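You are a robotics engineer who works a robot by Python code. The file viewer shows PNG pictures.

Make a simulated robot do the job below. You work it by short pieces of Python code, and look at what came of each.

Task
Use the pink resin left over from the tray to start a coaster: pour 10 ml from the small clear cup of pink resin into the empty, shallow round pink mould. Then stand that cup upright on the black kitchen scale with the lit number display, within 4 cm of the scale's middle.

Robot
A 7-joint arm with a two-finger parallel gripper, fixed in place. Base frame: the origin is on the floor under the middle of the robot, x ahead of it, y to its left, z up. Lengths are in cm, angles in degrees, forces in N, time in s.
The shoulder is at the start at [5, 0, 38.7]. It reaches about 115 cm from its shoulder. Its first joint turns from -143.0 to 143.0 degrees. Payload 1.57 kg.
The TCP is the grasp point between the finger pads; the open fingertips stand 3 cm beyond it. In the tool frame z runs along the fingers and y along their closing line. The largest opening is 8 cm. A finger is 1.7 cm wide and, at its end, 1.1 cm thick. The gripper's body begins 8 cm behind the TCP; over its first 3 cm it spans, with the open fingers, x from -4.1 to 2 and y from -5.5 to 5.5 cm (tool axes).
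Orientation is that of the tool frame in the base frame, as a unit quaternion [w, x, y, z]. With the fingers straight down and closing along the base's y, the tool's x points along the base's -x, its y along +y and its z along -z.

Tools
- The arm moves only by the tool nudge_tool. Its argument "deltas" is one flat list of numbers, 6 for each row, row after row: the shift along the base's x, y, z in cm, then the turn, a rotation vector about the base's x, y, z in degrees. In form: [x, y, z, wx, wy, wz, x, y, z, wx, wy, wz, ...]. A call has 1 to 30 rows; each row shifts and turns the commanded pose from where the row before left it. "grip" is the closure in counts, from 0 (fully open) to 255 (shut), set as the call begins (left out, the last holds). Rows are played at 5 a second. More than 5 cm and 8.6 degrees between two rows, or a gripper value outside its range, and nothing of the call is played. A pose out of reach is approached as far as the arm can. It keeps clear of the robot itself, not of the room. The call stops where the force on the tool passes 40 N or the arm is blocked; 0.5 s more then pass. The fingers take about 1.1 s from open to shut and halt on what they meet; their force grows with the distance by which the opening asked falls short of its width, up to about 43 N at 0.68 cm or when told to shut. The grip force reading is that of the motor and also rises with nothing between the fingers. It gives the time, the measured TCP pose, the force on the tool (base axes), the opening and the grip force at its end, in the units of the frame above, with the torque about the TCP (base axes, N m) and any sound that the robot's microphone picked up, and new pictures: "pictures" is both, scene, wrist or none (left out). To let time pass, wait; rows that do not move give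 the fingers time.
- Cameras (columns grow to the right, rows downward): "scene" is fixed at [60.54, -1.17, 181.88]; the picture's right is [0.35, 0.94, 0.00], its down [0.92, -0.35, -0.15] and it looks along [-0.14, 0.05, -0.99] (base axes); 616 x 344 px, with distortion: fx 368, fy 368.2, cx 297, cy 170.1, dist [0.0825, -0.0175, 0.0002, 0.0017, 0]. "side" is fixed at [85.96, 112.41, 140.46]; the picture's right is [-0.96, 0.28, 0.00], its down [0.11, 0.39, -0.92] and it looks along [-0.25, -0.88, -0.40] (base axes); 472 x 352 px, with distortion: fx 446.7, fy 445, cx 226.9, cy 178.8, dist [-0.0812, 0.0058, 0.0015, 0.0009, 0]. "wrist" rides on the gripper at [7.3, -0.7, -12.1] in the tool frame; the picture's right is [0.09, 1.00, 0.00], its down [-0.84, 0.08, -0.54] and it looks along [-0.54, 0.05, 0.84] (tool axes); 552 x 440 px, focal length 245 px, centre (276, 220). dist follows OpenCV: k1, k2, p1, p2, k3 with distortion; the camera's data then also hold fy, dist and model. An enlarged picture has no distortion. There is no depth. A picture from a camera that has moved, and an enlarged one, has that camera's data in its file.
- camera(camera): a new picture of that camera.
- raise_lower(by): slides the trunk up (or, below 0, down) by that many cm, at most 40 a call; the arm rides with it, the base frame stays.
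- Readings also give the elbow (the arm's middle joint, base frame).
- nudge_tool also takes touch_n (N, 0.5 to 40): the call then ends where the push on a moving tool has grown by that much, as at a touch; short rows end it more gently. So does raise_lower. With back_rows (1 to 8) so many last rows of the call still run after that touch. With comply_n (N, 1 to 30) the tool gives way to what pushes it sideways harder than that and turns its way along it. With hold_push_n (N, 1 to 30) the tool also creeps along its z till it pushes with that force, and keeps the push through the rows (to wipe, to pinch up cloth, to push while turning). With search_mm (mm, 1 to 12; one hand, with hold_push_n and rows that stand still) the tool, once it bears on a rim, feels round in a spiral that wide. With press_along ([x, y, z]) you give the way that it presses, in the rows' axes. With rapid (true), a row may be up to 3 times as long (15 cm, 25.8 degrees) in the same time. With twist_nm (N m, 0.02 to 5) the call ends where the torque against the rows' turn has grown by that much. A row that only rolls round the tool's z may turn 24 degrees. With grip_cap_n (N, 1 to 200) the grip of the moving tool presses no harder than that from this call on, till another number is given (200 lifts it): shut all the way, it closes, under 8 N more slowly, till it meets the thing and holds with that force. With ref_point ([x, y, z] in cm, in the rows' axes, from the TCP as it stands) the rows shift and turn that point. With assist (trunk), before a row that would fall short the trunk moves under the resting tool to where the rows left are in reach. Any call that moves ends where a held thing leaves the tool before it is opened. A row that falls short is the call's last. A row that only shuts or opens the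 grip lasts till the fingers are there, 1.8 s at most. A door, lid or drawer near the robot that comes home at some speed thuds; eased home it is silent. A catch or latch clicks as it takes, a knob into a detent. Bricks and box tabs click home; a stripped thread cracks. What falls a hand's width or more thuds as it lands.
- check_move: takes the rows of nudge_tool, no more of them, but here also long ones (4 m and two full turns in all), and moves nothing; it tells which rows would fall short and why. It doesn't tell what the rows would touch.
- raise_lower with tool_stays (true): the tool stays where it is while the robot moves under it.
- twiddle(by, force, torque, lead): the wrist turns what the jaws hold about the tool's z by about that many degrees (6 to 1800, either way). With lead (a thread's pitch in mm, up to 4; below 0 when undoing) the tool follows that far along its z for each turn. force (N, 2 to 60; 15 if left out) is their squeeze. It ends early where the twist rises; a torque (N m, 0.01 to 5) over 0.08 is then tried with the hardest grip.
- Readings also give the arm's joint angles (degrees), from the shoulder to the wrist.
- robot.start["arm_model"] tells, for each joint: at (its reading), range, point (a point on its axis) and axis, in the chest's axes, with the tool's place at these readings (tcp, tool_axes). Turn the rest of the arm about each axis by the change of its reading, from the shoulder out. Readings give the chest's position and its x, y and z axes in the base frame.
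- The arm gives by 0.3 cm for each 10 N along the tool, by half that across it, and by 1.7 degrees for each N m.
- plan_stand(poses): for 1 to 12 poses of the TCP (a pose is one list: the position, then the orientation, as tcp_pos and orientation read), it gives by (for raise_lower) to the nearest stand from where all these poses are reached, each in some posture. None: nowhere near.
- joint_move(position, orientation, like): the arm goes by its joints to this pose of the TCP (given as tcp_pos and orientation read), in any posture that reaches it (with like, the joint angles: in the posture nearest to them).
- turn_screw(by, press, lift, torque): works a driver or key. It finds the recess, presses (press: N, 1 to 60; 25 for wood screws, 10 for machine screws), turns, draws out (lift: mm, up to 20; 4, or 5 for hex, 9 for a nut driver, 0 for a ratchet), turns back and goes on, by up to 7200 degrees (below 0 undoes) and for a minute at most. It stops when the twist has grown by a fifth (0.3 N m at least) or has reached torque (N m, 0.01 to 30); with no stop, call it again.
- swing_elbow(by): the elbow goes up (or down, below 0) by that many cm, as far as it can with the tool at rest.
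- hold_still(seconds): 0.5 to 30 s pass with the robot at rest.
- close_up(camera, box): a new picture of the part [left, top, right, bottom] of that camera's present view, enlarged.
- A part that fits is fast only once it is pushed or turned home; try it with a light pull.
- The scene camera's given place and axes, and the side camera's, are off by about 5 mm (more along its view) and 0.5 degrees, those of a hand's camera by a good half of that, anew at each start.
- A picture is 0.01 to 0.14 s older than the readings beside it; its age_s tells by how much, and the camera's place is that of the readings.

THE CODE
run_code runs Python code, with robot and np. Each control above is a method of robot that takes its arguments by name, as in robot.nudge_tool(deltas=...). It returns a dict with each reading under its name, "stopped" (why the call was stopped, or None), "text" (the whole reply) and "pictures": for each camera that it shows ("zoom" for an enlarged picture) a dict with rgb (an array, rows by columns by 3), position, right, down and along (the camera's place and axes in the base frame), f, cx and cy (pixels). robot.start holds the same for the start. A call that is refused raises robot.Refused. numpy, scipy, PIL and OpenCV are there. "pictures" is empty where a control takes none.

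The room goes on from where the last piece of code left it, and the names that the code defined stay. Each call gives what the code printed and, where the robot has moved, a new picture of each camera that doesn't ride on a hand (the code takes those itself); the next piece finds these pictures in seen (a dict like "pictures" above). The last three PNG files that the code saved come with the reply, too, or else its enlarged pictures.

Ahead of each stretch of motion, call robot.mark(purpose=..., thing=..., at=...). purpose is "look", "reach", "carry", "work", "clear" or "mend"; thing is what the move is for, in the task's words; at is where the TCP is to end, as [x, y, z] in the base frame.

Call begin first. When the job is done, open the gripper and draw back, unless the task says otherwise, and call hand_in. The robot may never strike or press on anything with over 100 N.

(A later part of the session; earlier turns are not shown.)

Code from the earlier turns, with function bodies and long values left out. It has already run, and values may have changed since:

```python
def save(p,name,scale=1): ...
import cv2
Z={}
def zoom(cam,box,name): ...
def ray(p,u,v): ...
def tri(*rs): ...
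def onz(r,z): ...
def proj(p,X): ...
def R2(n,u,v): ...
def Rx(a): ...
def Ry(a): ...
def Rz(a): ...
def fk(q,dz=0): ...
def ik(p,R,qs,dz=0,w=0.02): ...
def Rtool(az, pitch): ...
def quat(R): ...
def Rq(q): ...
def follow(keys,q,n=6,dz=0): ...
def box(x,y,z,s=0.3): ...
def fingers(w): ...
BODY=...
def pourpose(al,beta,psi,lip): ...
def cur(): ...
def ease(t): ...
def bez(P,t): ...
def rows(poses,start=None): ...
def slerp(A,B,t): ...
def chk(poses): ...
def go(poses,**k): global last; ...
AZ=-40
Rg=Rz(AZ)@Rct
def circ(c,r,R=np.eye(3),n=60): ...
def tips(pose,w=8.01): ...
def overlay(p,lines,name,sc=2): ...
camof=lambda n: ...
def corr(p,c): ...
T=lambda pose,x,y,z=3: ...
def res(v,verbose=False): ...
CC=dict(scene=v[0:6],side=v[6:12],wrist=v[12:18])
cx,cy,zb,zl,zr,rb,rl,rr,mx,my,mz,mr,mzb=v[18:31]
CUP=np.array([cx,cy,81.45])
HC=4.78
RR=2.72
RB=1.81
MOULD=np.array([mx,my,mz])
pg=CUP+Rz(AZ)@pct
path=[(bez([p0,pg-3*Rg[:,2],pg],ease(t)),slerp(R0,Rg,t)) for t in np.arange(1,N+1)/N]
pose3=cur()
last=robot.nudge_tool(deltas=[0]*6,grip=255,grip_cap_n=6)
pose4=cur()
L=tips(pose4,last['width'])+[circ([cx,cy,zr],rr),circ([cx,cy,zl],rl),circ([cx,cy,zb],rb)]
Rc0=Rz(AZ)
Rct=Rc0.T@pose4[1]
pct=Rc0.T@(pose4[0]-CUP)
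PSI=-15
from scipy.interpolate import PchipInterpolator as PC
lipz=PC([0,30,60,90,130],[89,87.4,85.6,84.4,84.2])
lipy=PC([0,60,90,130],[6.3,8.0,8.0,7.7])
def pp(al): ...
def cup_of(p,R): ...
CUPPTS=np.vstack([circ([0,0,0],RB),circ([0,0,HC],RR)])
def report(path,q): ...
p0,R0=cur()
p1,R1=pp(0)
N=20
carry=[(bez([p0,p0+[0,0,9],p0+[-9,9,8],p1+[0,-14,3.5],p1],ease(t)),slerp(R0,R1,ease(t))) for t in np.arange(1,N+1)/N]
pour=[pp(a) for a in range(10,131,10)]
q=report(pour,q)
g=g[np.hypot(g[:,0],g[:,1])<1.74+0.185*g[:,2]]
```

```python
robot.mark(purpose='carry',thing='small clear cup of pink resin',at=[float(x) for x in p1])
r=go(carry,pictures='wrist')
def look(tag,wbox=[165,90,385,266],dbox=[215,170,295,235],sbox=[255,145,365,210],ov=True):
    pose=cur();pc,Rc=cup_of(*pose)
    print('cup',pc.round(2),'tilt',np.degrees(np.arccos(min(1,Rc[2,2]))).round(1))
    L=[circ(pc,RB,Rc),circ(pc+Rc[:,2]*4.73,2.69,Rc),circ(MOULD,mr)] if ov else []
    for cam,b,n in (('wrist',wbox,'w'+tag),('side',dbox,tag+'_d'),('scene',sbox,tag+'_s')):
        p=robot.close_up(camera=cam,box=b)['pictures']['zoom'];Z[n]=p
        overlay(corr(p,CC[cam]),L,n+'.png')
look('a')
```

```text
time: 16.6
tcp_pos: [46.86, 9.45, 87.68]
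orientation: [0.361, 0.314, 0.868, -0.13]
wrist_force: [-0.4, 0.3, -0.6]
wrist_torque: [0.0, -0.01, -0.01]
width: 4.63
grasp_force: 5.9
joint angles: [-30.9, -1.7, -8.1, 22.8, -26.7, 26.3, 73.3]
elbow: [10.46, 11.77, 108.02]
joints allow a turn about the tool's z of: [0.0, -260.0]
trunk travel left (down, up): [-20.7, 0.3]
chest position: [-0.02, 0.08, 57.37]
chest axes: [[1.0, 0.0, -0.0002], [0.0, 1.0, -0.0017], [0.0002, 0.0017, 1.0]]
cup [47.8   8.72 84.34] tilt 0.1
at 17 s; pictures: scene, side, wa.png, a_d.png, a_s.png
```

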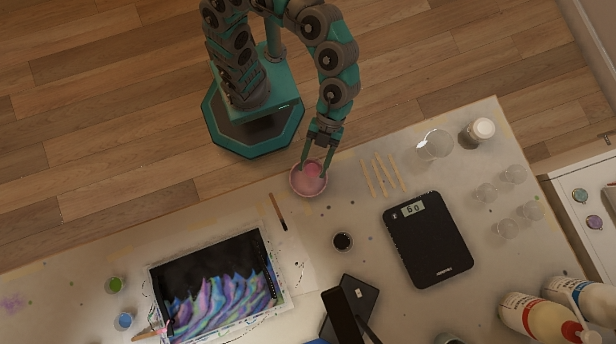

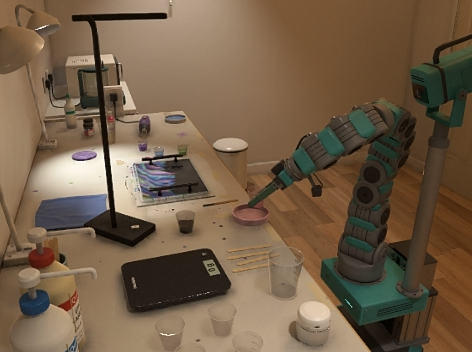

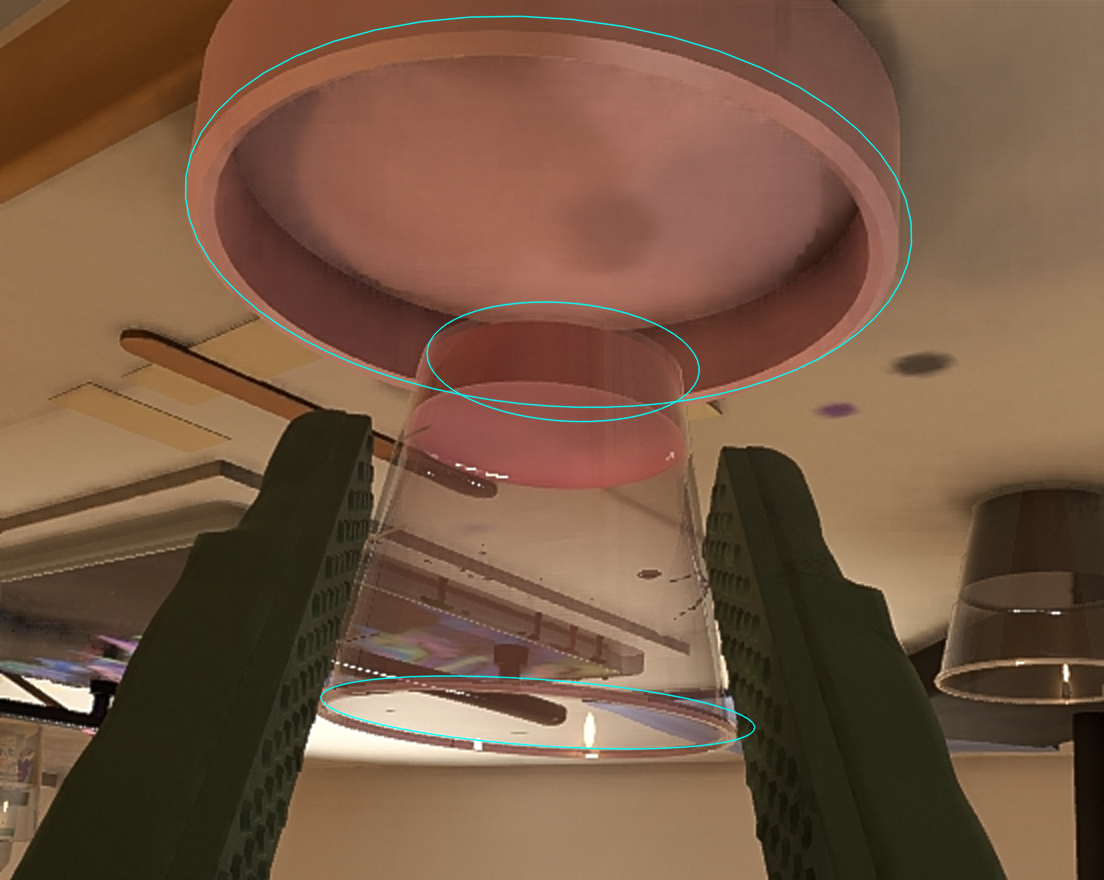

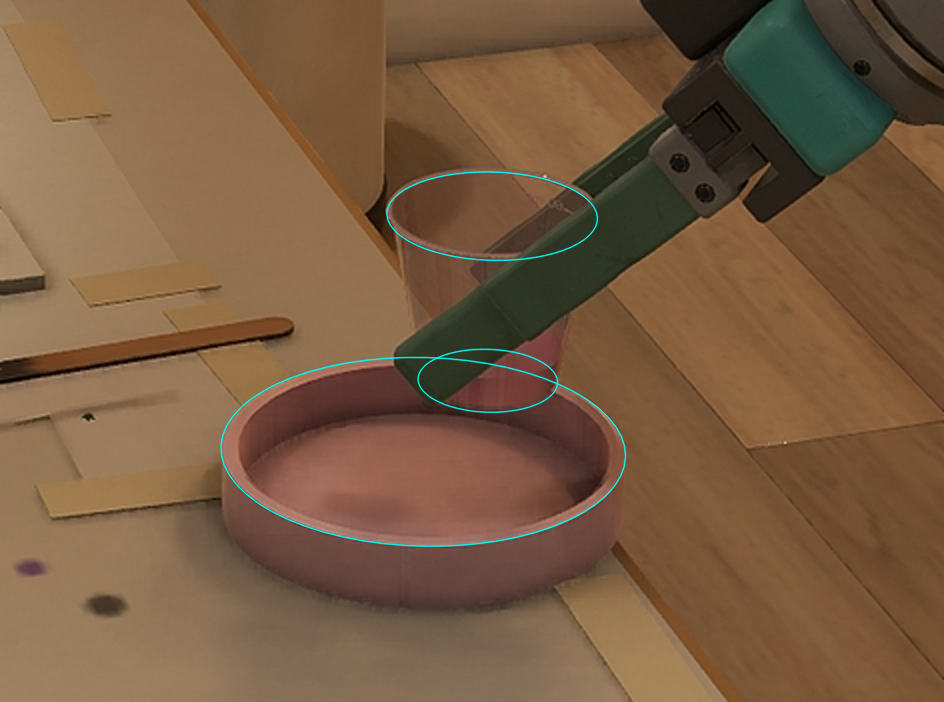

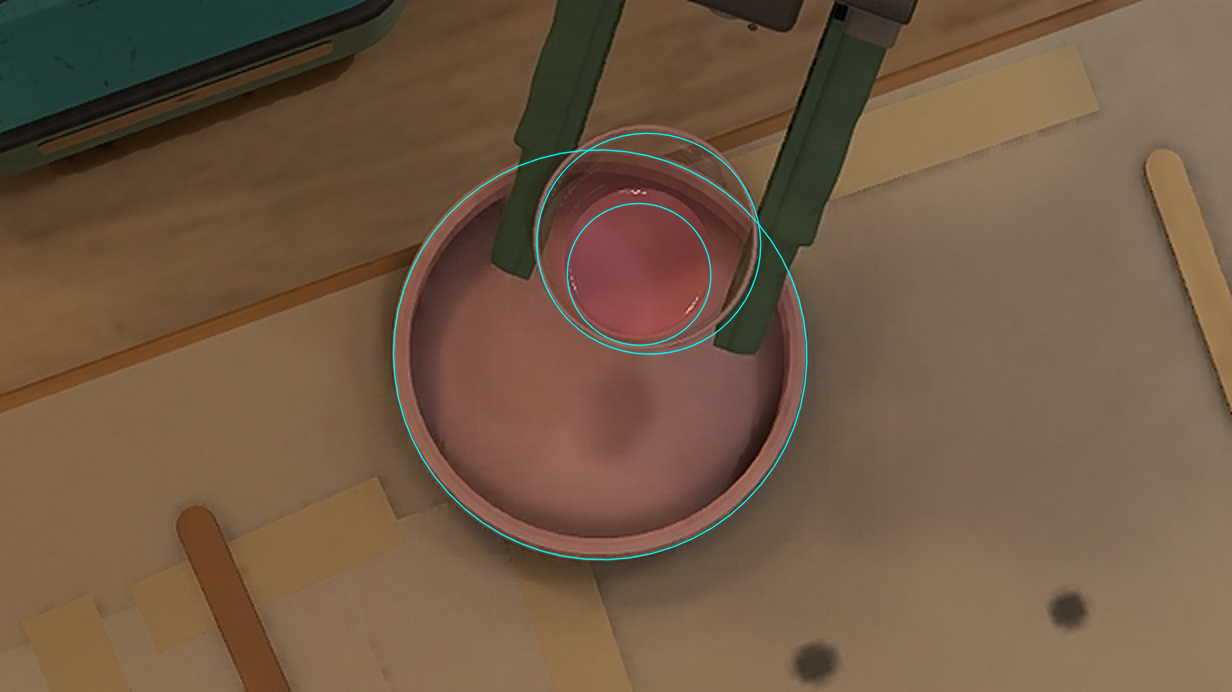

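```python
als=[2,6,12,18.5,25,31.5,38,44,49.5,54,58,61.5,65,68,71,74,77,80,83,86,88.5,90]
pour1=[pp(a) for a in als]
c=chk(pour1+[pp(a) for a in (95,100,105,110,115,120,125,130)])
q=report(pour1[::2]+[pp(a) for a in (100,110,120,130)],np.array(last['joint angles']))
```

```text
rows 30 max step 0.44 6.88
every row is in reach
[47.7  8.8 84.2] tilt 2 cup 84.2 fing 84.8 body 88.7 [-31.  -1.  -8.  22. -26.  27.  73.] 0.0 [ 35.  19. 103.]
[47.4 10.  84.3] tilt 12 cup 83.9 fing 84.6 body 91.2 [-28.  -0.  -5.  20. -22.  30.  72.] 0.0 [ 38.  18. 106.]
[47.3 11.4 84.5] tilt 25 cup 83.7 fing 84.5 body 94.1 [-26.   1.  -1.  17. -16.  32.  73.] 0.0 [ 40.  15. 108.]
[47.4 12.4 84.8] tilt 38 cup 83.7 fing 84.5 body 94.8 [-24.   2.   2.  15. -11.  34.  76.] 0.0 [ 43.  12. 109.]
[47.6 13.1 85.1] tilt 50 cup 83.8 fing 84.5 body 94.7 [-22.   2.   5.  15.  -6.  35.  79.] 0.0 [ 45.   8. 109.]
[47.9 13.3 85.5] tilt 58 cup 83.9 fing 84.4 body 93.8 [-20.   2.   8.  15.  -2.  34.  81.] 0.0 [ 46.   5. 109.]
[48.1 13.4 85.8] tilt 65 cup 84.2 fing 84.4 body 92.9 [-19.   2.  10.  15.   0.  34.  83.] 0.0 [ 46.   3. 108.]
[48.3 13.3 86.1] tilt 71 cup 84.4 fing 84.4 body 92.2 [-17.   2.  12.  15.   2.  33.  84.] 0.0 [ 46.   0. 107.]
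[48.5 13.2 86.3] tilt 77 cup 84.6 fing 84.4 body 91.3 [-16.   1.  14.  16.   4.  32.  85.] 0.0 [ 46.  -2. 106.]
[48.7 13.  86.7] tilt 83 cup 84.5 fing 84.5 body 90.4 [-14.   1.  16.  17.   6.  31.  86.] 0.0 [ 46.  -4. 105.]
[48.9 12.8 87. ] tilt 88 cup 84.4 fing 84.6 body 89.7 [-13.   1.  18.  18.   7.  30.  86.] 0.0 [ 46.  -6. 103.]
[49.3 12.2 87.8] tilt 100 cup 84.3 fing 85.1 body 88.1 [-8. -0. 22. 20. 10. 28. 86.] 0.0 [ 45.  -9. 100.]
[49.5 11.5 88.4] tilt 110 cup 84.3 fing 85.6 body 86.6 [-4. -1. 26. 22. 12. 25. 84.] 0.0 [ 44. -11.  97.]
[49.6 10.6 89. ] tilt 120 cup 84.2 fing 86.0 body 85.0 [ 2. -1. 31. 24. 14. 23. 81.] 0.0 [ 43. -13.  93.]
[49.6  9.6 89.4] tilt 130 cup 84.2 fing 86.3 body 83.5 [ 8. -1. 36. 27. 15. 20. 77.] 0.0 [ 41. -14.  90.]
at 17 s; pictures: scene, side
```

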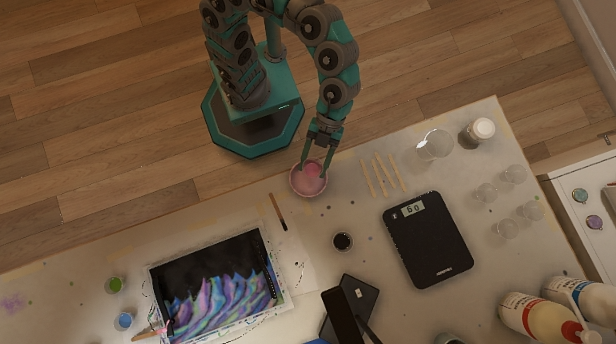

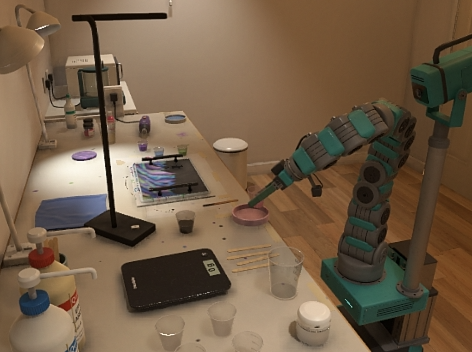

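```python
robot.mark(purpose='work',thing='pour the pink resin from the cup into the round pink mould',at=[float(x) for x in pp(120)[0]])
r=go(pour1)
look('b',wbox=[155,110,405,310],ov=False)
```

```text
time: 21.9
tcp_pos: [48.71, 9.15, 88.28]
orientation: [-0.192, 0.587, 0.706, 0.347]
wrist_force: [-0.3, 0.4, 0.1]
wrist_torque: [-0.01, 0.03, 0.0]
width: 4.63
grasp_force: 5.8
joint angles: [-25.0, -1.3, 24.4, 16.6, -8.6, 30.3, 94.2]
elbow: [22.33, -15.59, 102.53]
joints allow a turn about the tool's z of: [100.0, -310.0]
trunk travel left (down, up): [-20.7, 0.3]
chest position: [-0.0, 0.09, 57.22]
chest axes: [[1.0, 0.0, -0.0008], [0.0, 1.0, -0.0003], [0.0008, 0.0003, 1.0]]
cup [48.82 12.5  87.14] tilt 89.8
at 23 s; pictures: scene, side, wb.png, b_d.png, b_s.png
```

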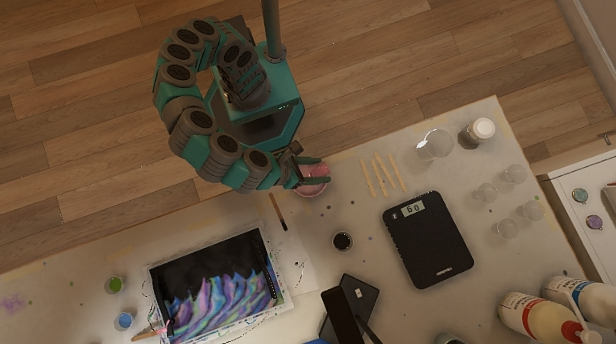

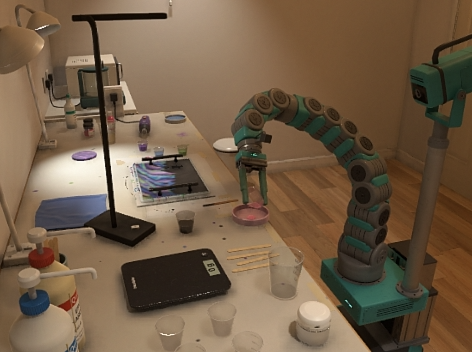

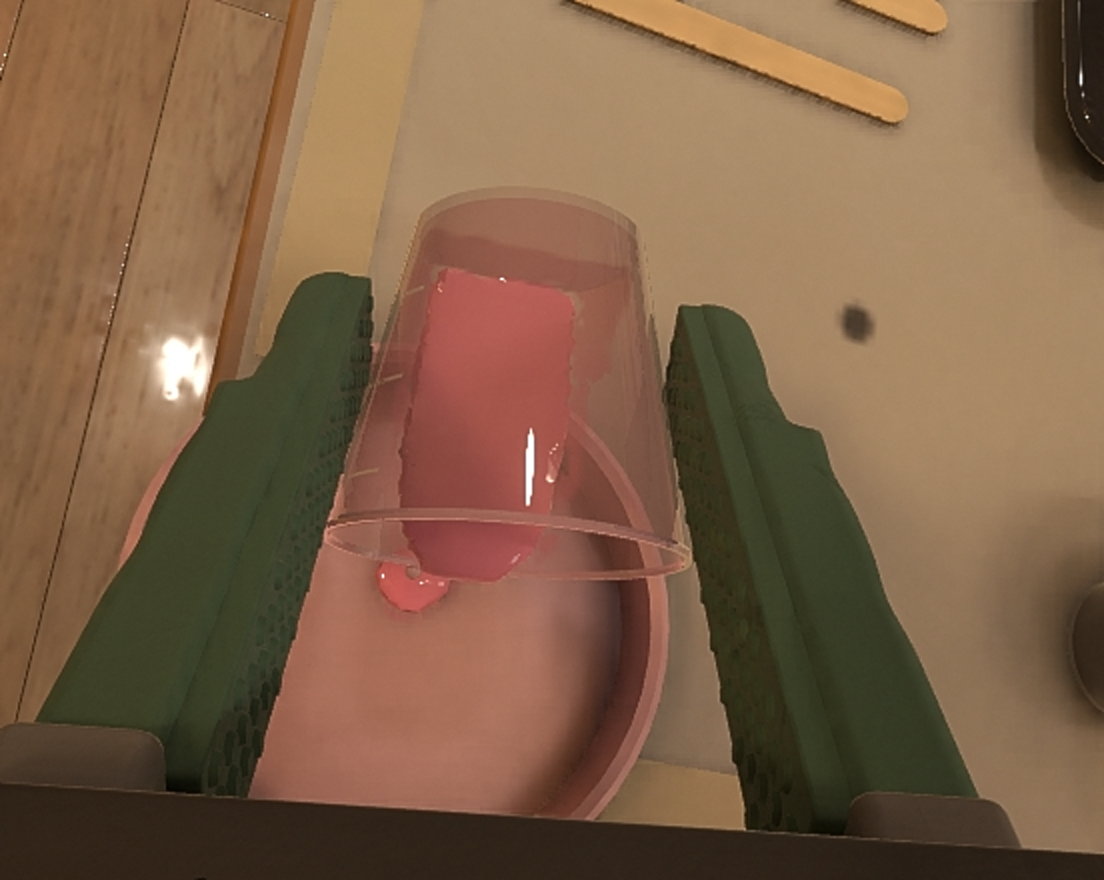

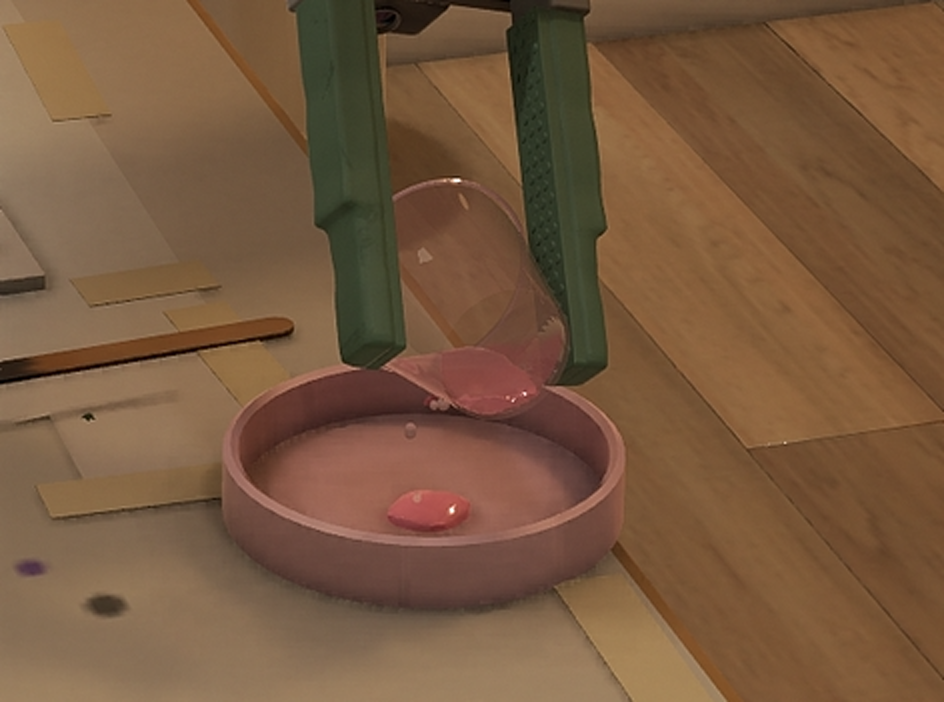

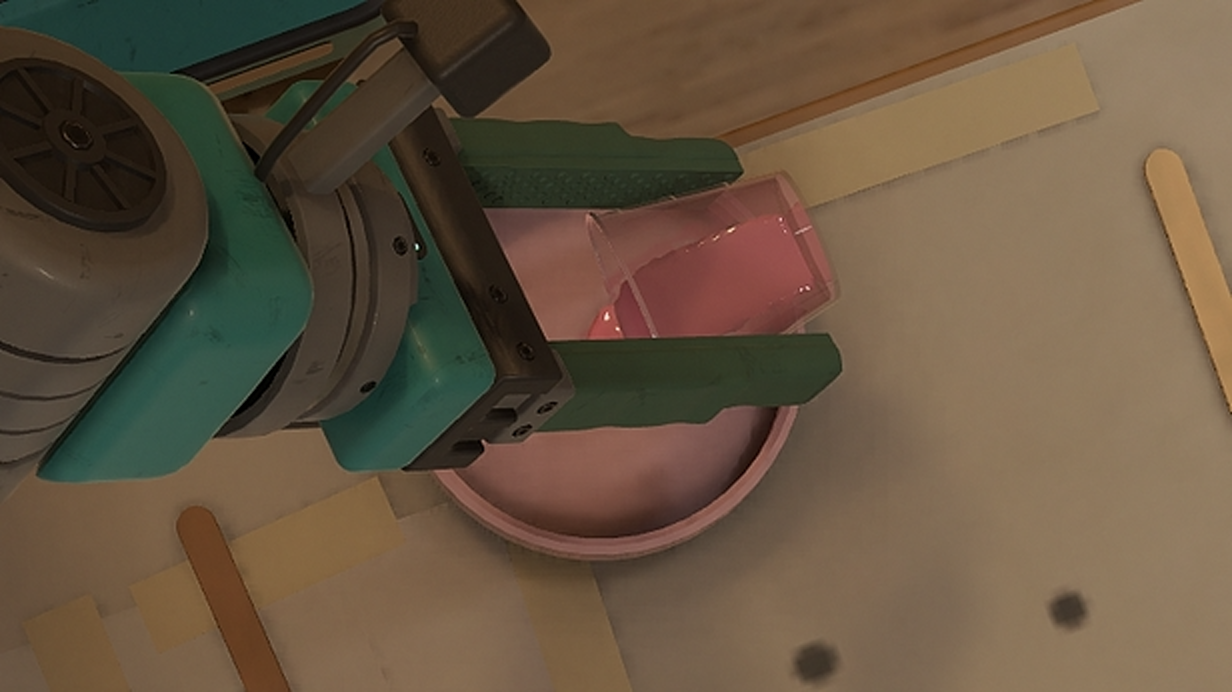

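```python
pour2=[pp(90+35*ease(t)) for t in np.arange(1,12)/11]
c=chk(pour2)
q=report(pour2[1::3],np.array(last['joint angles']));print(fk(q,10)[2].round(0))
if 'every row' in c['text']:
    r=go(pour2)
    last=robot.hold_still(seconds=5);print(last['text'])
    look('c',wbox=[155,110,405,310],ov=False)
```

```text
rows 11 max step 0.37 5.04
every row is in reach
[49.1 12.6 87.3] tilt 93 cup 84.4 fing 84.8 body 89.1 [-24.  -2.  26.  17.  -8.  29.  95.] 0.0 [ 46.  -7. 102.]
[49.4 11.8 88.2] tilt 105 cup 84.3 fing 85.3 body 87.3 [-18.  -3.  31.  19.  -7.  26.  95.] 0.0 [ 44. -10.  99.]
[49.6 10.7 88.9] tilt 119 cup 84.2 fing 85.9 body 85.3 [-7. -3. 36. 23. -2. 23. 91.] 0.0 [ 43. -13.  94.]
[49.6 10.1 89.2] tilt 125 cup 84.2 fing 86.1 body 84.3 [ 2. -2. 36. 25.  8. 21. 84.] 0.0 [ 42. -13.  92.]
[[  5.   0.  57.]
 [  5.   0.  64.]
 [  4.   0.  72.]
 [  4.   0.  79.]
 [  3.  -4.  85.]
 [  3. -11.  87.]
 [  5. -17.  89.]
 [ 11. -22.  91.]
 [ 17. -24.  92.]
 [ 25. -23.  92.]
 [ 31. -22.  93.]
 [ 37. -19.  92.]
 [ 42. -13.  92.]
 [ 44.  -8.  91.]
 [ 49.   7.  88.]]
time: 26.4
tcp_pos: [48.82, 6.77, 88.23]
orientation: [-0.315, 0.568, 0.504, 0.57]
wrist_force: [0.3, -0.2, -0.4]
wrist_torque: [-0.01, 0.0, 0.02]
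width: 4.63
grasp_force: 6.2
joint angles: [2.5, -1.6, 35.8, 25.2, 8.4, 21.2, 83.2]
elbow: [17.25, -24.09, 92.33]
joints allow a turn about the tool's z of: [120.0, -250.0]
trunk travel left (down, up): [-20.7, 0.3]
chest position: [0.01, 0.01, 57.35]
chest axes: [[1.0, 0.0, -0.0006], [0.0, 1.0, 0.0001], [0.0006, -0.0001, 1.0]]
time: 31.5
tcp_pos: [48.8, 6.8, 88.21]
orientation: [-0.315, 0.567, 0.506, 0.569]
wrist_force: [0.4, 0.4, 0.0]
mean force: [0.1, -0.06, -0.11]
wrist_torque: [-0.01, 0.01, 0.02]
width: 4.63
grasp_force: 6.0
joint angles: [2.5, -1.6, 35.8, 25.2, 8.4, 21.2, 83.2]
elbow: [17.25, -24.09, 92.33]
trunk travel left (down, up): [-20.7, 0.3]
chest position: [-0.0, -0.0, 57.34]
chest axes: [[1.0, 0.0, -0.0005], [0.0, 1.0, 0.0001], [0.0005, -0.0001, 1.0]]
cup [49.63 10.1  89.2 ] tilt 125.0
at 31 s; pictures: scene, side, wc.png, c_d.png, c_s.png
```

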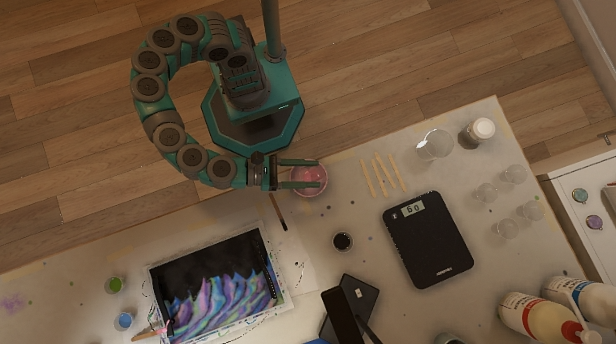

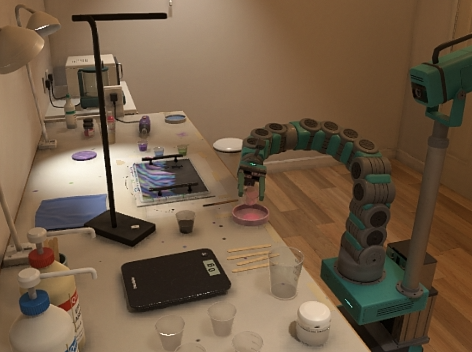

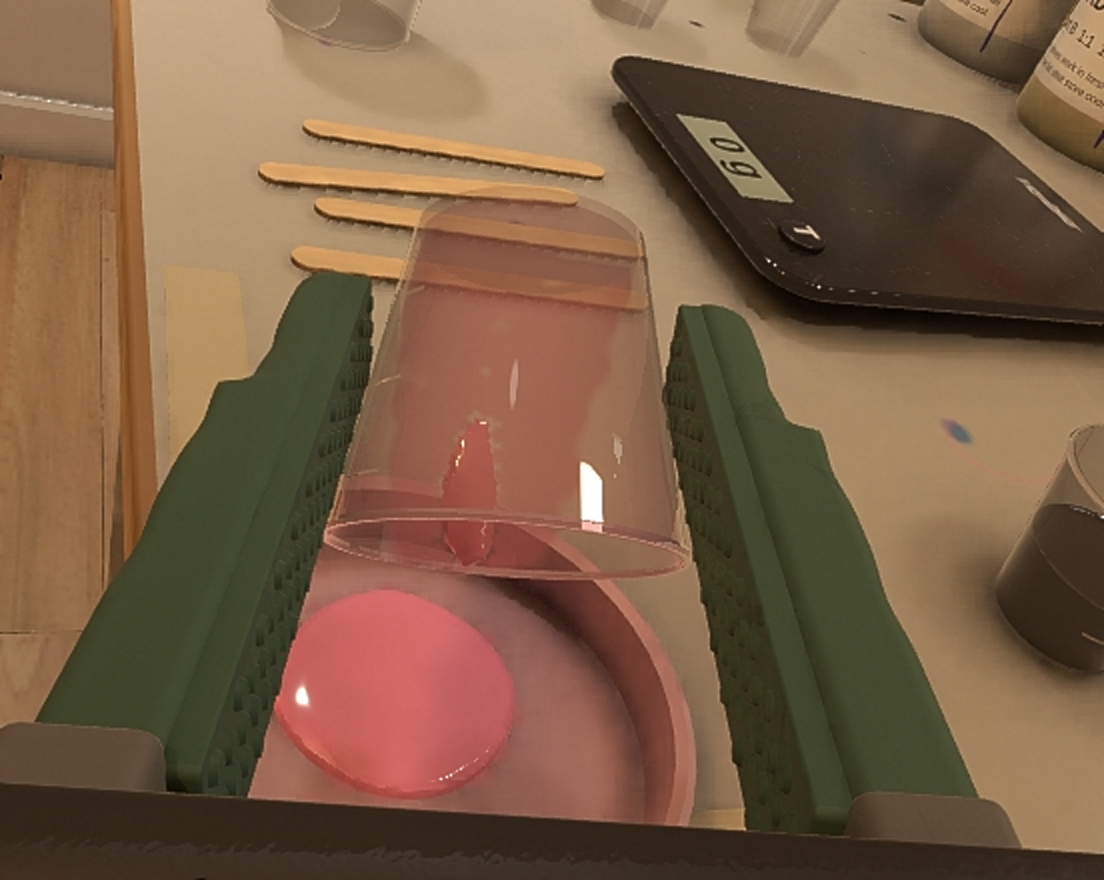

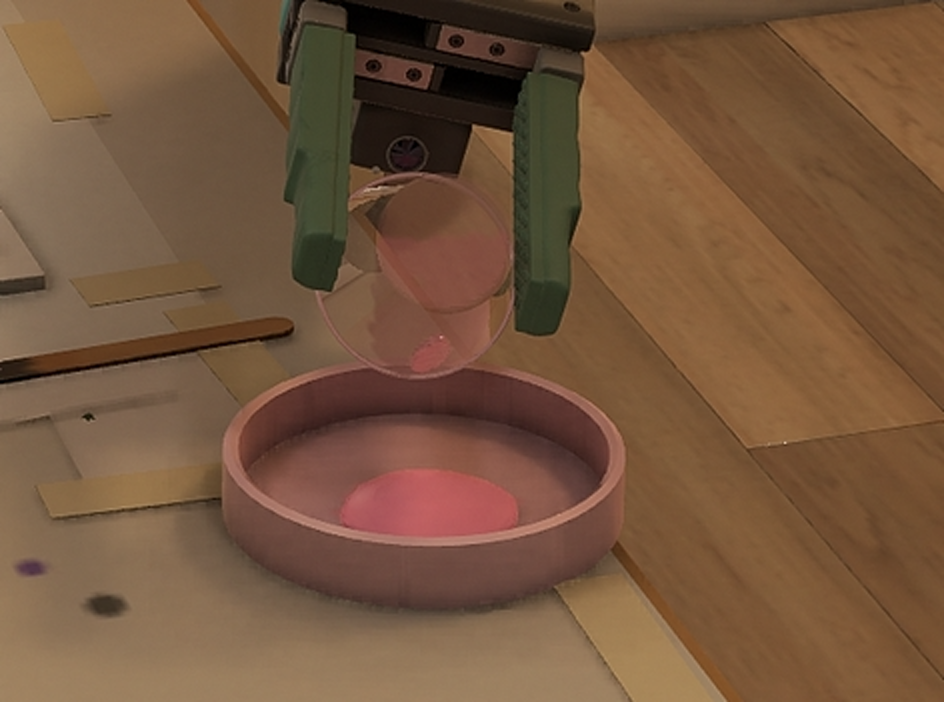

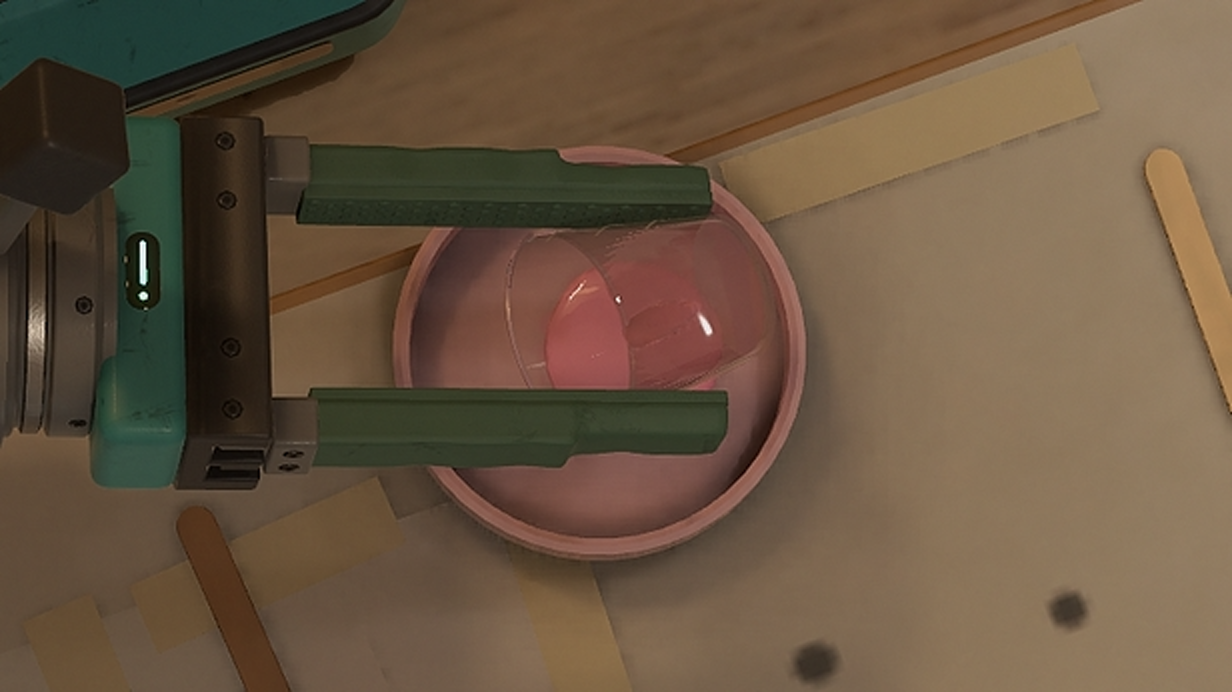

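```python
last=robot.hold_still(seconds=10);print(last['text'])
look('e',wbox=[155,110,405,310],ov=False)
```

```text
time: 41.5
tcp_pos: [48.8, 6.8, 88.21]
orientation: [-0.315, 0.567, 0.506, 0.569]
wrist_force: [0.8, 0.6, -0.1]
mean force: [-0.07, 0.08, -0.08]
wrist_torque: [0.04, -0.01, 0.0]
width: 4.63
grasp_force: 5.3
joint angles: [2.5, -1.6, 35.8, 25.2, 8.4, 21.2, 83.2]
elbow: [17.25, -24.09, 92.33]
trunk travel left (down, up): [-20.7, 0.3]
chest position: [-0.0, -0.0, 57.34]
chest axes: [[1.0, 0.0, -0.0005], [0.0, 1.0, 0.0001], [0.0005, -0.0001, 1.0]]
cup [49.63 10.1  89.2 ] tilt 125.0
at 41 s; pictures: scene, side, we.png, e_d.png, e_s.png
```

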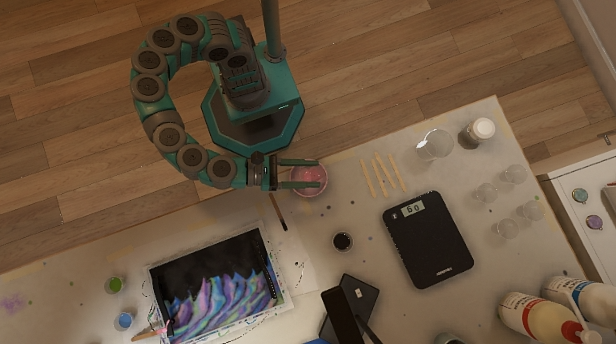

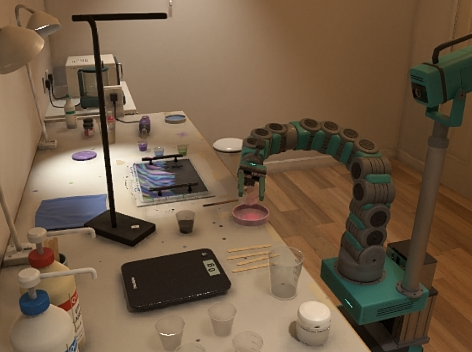

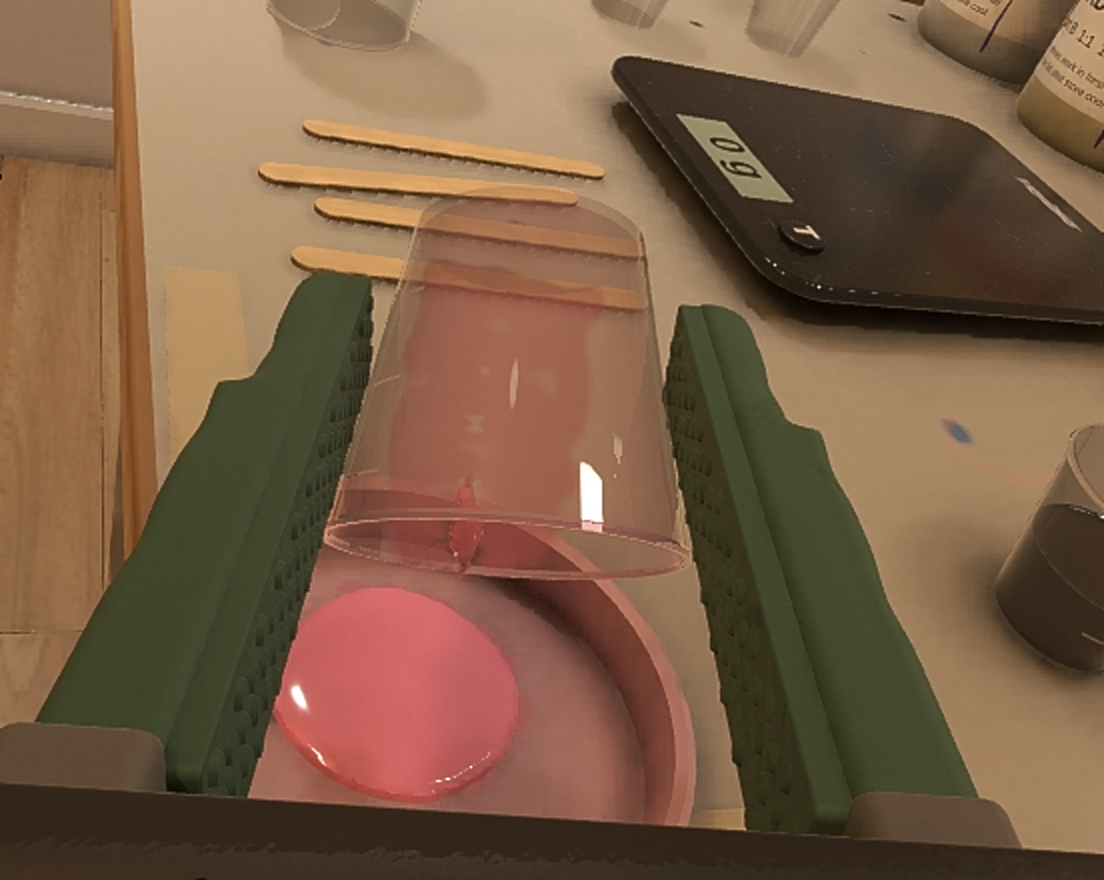

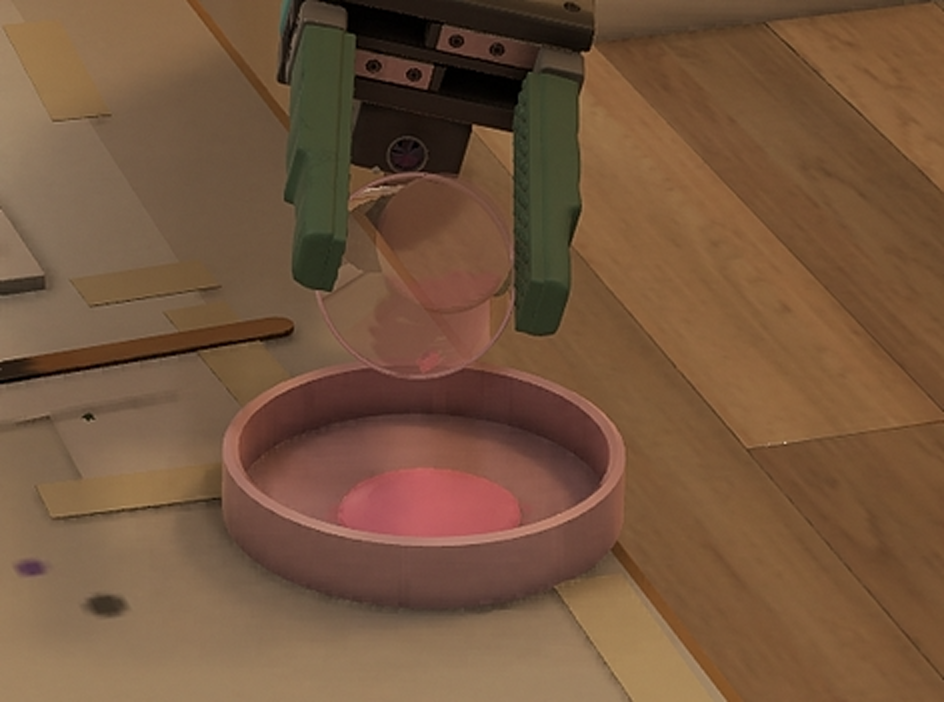

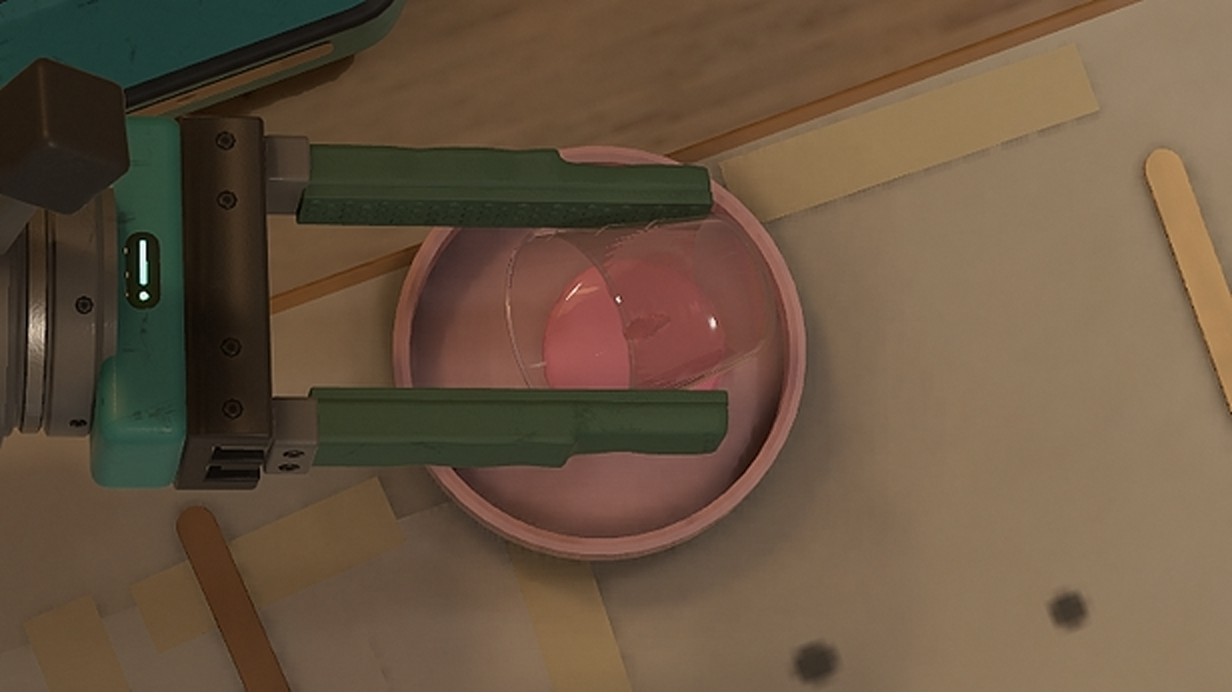

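```python
last=robot.hold_still(seconds=8);print(last['text'])
look('f',wbox=[155,110,405,310],ov=False)
Ps=corr(Z['scale_s'],CC['scene'])
im=np.asarray(Z['scale_s']['rgb']).astype(float).mean(2)
n,lab,st,ce=cv2.connectedComponentsWithStats((im<45).astype(np.uint8));k=lab[170,290]
cnt=max(cv2.findContours((lab==k).astype(np.uint8),cv2.RETR_EXTERNAL,cv2.CHAIN_APPROX_NONE)[0],key=len)[:,0]
P=np.array([onz(ray(Ps,u+.5,w+.5),81.97) for u,w in cnt]);rect=cv2.minAreaRect(P[:,:2].astype(np.float32));print(rect)
SC=np.array([*rect[0],81.97])
back=[pp(125*(1-ease(t))) for t in np.arange(1,26)/25]
c=chk(back)
```

```text
time: 49.5
tcp_pos: [48.79, 6.8, 88.21]
orientation: [-0.315, 0.567, 0.506, 0.569]
wrist_force: [0.2, 0.1, 0.3]
mean force: [0.04, 0.01, 0.05]
wrist_torque: [0.01, 0.0, -0.01]
width: 4.63
grasp_force: 5.7
joint angles: [2.5, -1.6, 35.8, 25.2, 8.4, 21.2, 83.2]
elbow: [17.25, -24.09, 92.33]
trunk travel left (down, up): [-20.7, 0.3]
chest position: [-0.0, -0.0, 57.34]
chest axes: [[1.0, 0.0, -0.0005], [0.0, 1.0, 0.0001], [0.0005, -0.0001, 1.0]]
cup [49.62 10.1  89.2 ] tilt 125.0
((74.99622344970703, 31.2700252532959), (22.015762329101562, 17.04903221130371), 3.261064052581787)
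rows 25 max step 0.46 7.93
every row is in reach
at 49 s; pictures: scene, side, wf.png, f_d.png, f_s.png
```

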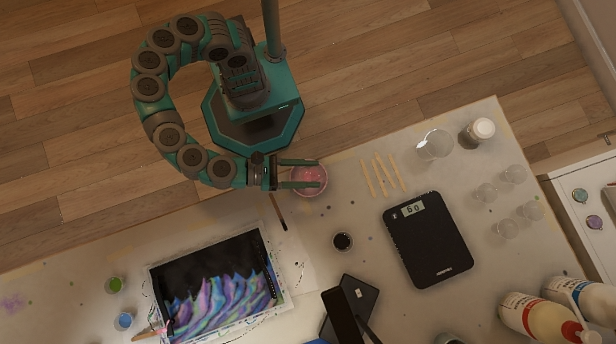

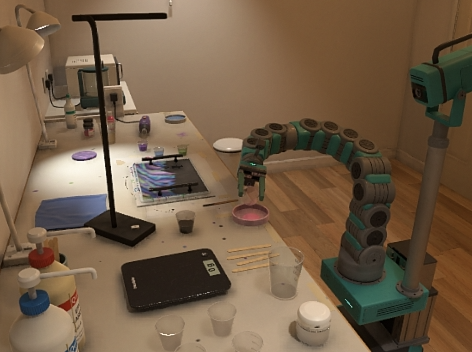

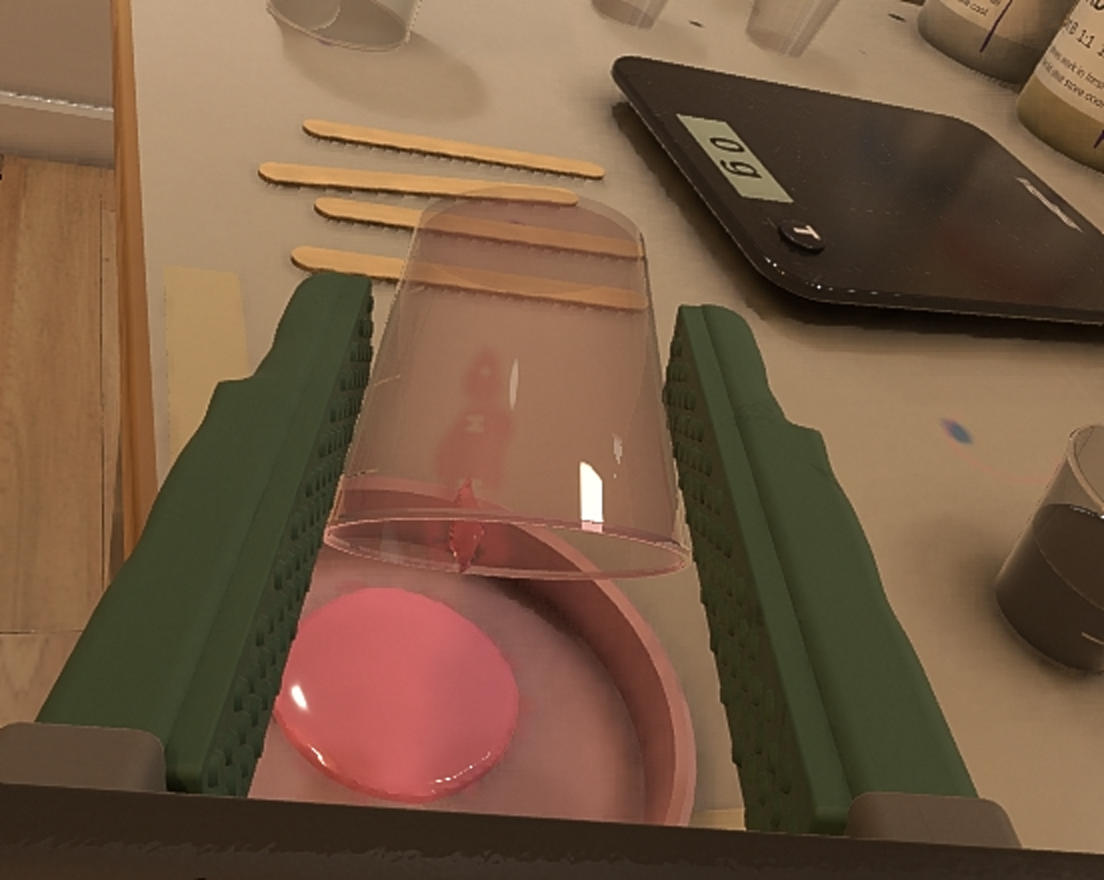

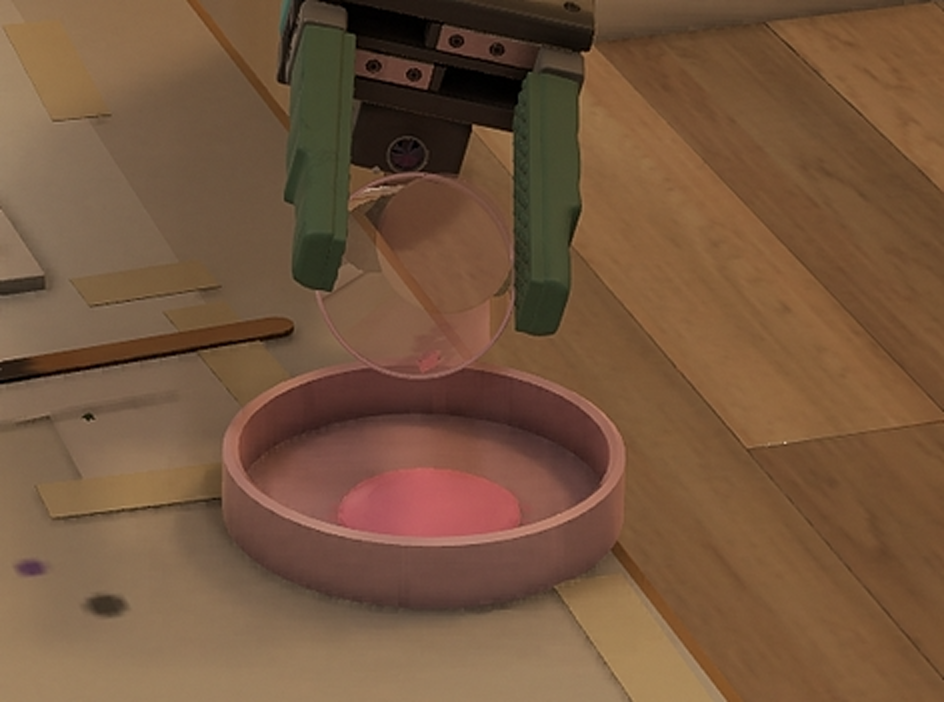

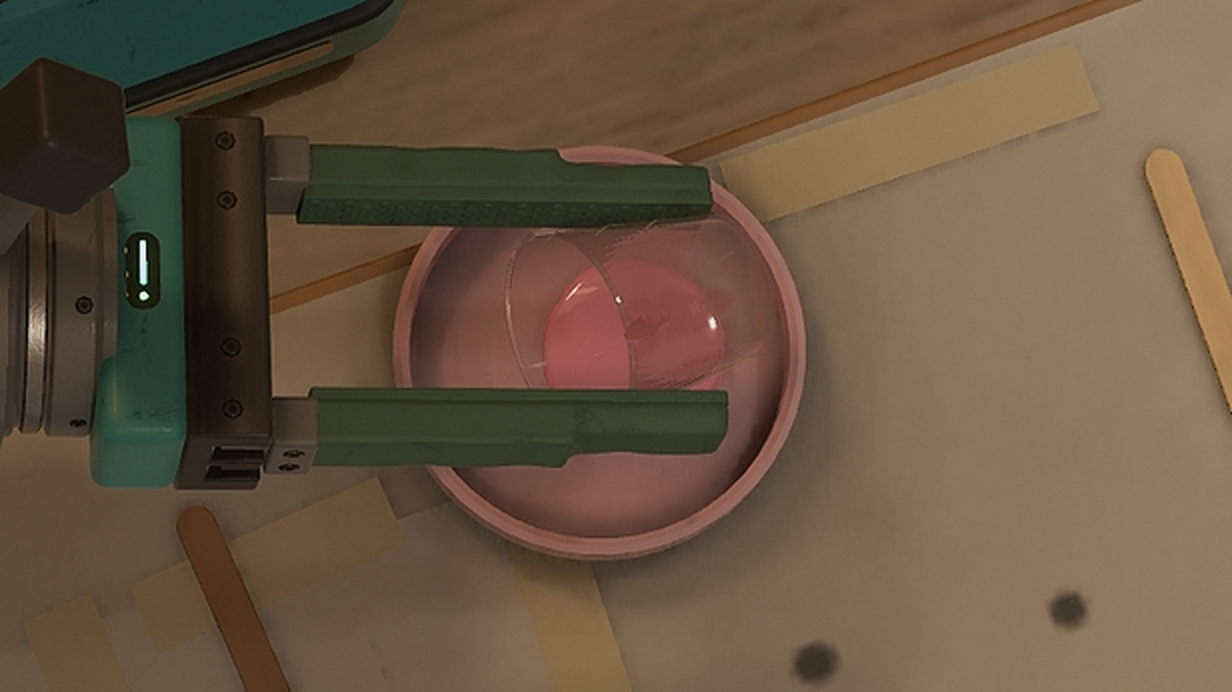

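```python
def pb(al): return pourpose(al,-35-(63.27)*al/125,PSI,[49.3,float(np.interp(al,[0,90,125],[9,8.0,7.76])),float(lipz(al))])
back=[pb(125*(1-ease(t))) for t in np.arange(1,27)/26]
c=chk(back)
AZ2=15
Rp=Rz(AZ2)@Rct;pl=SC+Rz(AZ2)@pct
def mk2(p0,R0,N=17): return [(bez([p0,p0+[6,6,2.5],pl+[-2,-2,6],pl+[0,0,0.8]],ease(t)),slerp(R0,Rp,ease(t))) for t in np.arange(1,N+1)/N]
c2=chk(back[1::2]+mk2(*back[-1]))
q=report(back[1::3]+mk2(*back[-1])[::2],np.array(last['joint angles']))
if 'every row' in c['text'] and 'every row' in c2['text']:
    robot.mark(purpose='work',thing='end the pour: right the cup over the round pink mould',at=[float(x) for x in back[-1][0]])
    r=go(back)
    if r['stopped'] is None and abs(r['width']-4.63)<.2:
        robot.mark(purpose='carry',thing='small clear cup, to the middle of the black kitchen scale',at=[float(x) for x in pl])
        r=go(mk2(*cur()))
    look('g',dbox=[135,235,215,300],sbox=[370,205,480,270])
```

```text
rows 26 max step 0.5 8.07
would fall short: row 22 (row 22: the arm would meet the robot's body; short by 0.1 cm and 5.0 degrees; another posture of the arm reaches the last pose; with assist the robot looks for a place from which the rows are in reach)
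rows 30 max step 3.8 16.12
would fall short: row 11 (row 11: the arm would meet the robot's body; short by 0.2 cm and 5.0 degrees; another posture of the arm reaches the last pose; with assist the robot looks for a place from which the rows are in reach)
[49.6 10.3 89.1] tilt 123 cup 84.2 fing 86.1 body 84.6 [ 1. -2. 35. 24.  8. 22. 84.] 0.0 [ 42. -13.  92.]
[49.4 11.2 88.6] tilt 113 cup 84.2 fing 85.7 body 86.1 [-6. -1. 29. 22.  8. 25. 86.] 0.0 [ 44. -12.  96.]
[48.8 12.4 87.6] tilt 97 cup 84.3 fing 85.0 body 88.5 [-14.   1.  23.  18.   6.  30.  85.] 0.0 [ 47.  -8. 101.]
[47.8 13.2 86.3] tilt 77 cup 84.6 fing 84.4 body 91.3 [-20.   2.  16.  15.   2.  35.  80.] 0.0 [ 48.  -2. 106.]
[46.8 13.3 85.4] tilt 55 cup 83.9 fing 84.4 body 94.1 [-25.   2.   9.  14.  -7.  36.  71.] 0.0 [ 46.   6. 109.]
[46.3 12.5 84.7] tilt 35 cup 83.7 fing 84.5 body 94.7 [-29.   1.   4.  16. -16.  33.  64.] 0.0 [ 41.  12. 109.]
[46.4 11.6 84.3] tilt 17 cup 83.8 fing 84.6 body 92.4 [-33.  -2.   1.  21. -24.  28.  61.] 0.0 [ 36.  15. 107.]
[46.8 10.8 84.2] tilt 5 cup 84.1 fing 84.7 body 89.4 [-36.  -4.  -2.  24. -30.  24.  62.] 0.0 [ 33.  16. 104.]
[47.1 10.6 84.2] tilt 0 cup 84.2 fing 84.8 body 88.2 [-37.  -5.  -3.  26. -33.  22.  63.] 0.0 [ 32.  16. 103.]
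[47.3 10.7 84.3] tilt 0 cup 84.3 fing 84.9 body 88.3 [-37.  -4.  -3.  26. -33.  22.  62.] 0.0 [ 32.  16. 103.]
[48.8 12.2 84.8] tilt 0 cup 84.8 fing 85.4 body 88.8 [-37.  -4.  -2.  25. -34.  22.  60.] 0.0 [ 33.  17. 103.]
[52.4 15.1 85.6] tilt 0 cup 85.6 fing 86.2 body 89.6 [-37.  -2.  -1.  23. -34.  22.  56.] 0.0 [ 36.  19. 104.]
[57.9 19.1 86.2] tilt 0 cup 86.2 fing 86.8 body 90.2 [-37.   1.   1.  20. -35.  21.  49.] 0.0 [ 42.  21. 105.]
[64.2 23.5 86.4] tilt 0 cup 86.4 fing 87.0 body 90.4 [-38.   5.   3.  16. -34.  21.  40.] 0.0 [ 48.  24. 105.]
[69.7 27.3 85.8] tilt 0 cup 85.8 fing 86.4 body 89.8 [-39.   8.   5.  13. -30.  22.  29.] 0.0 [ 53.  26. 104.]
[73.2 29.8 84.6] tilt 0 cup 84.6 fing 85.2 body 88.6 [-40.  10.   6.  10. -26.  22.  21.] 0.0 [ 57.  27. 103.]
[74.7 31.  83.3] tilt 0 cup 83.3 fing 84.0 body 87.4 [-40.  11.   7.   9. -23.  21.  16.] 0.0 [ 59.  27. 102.]
[75.  31.3 82.8] tilt 0 cup 82.8 fing 83.4 body 86.8 [-40.  11.   7.  10. -23.  21.  14.] 0.0 [ 59.  27. 101.]
at 49 s; pictures: scene, side
```

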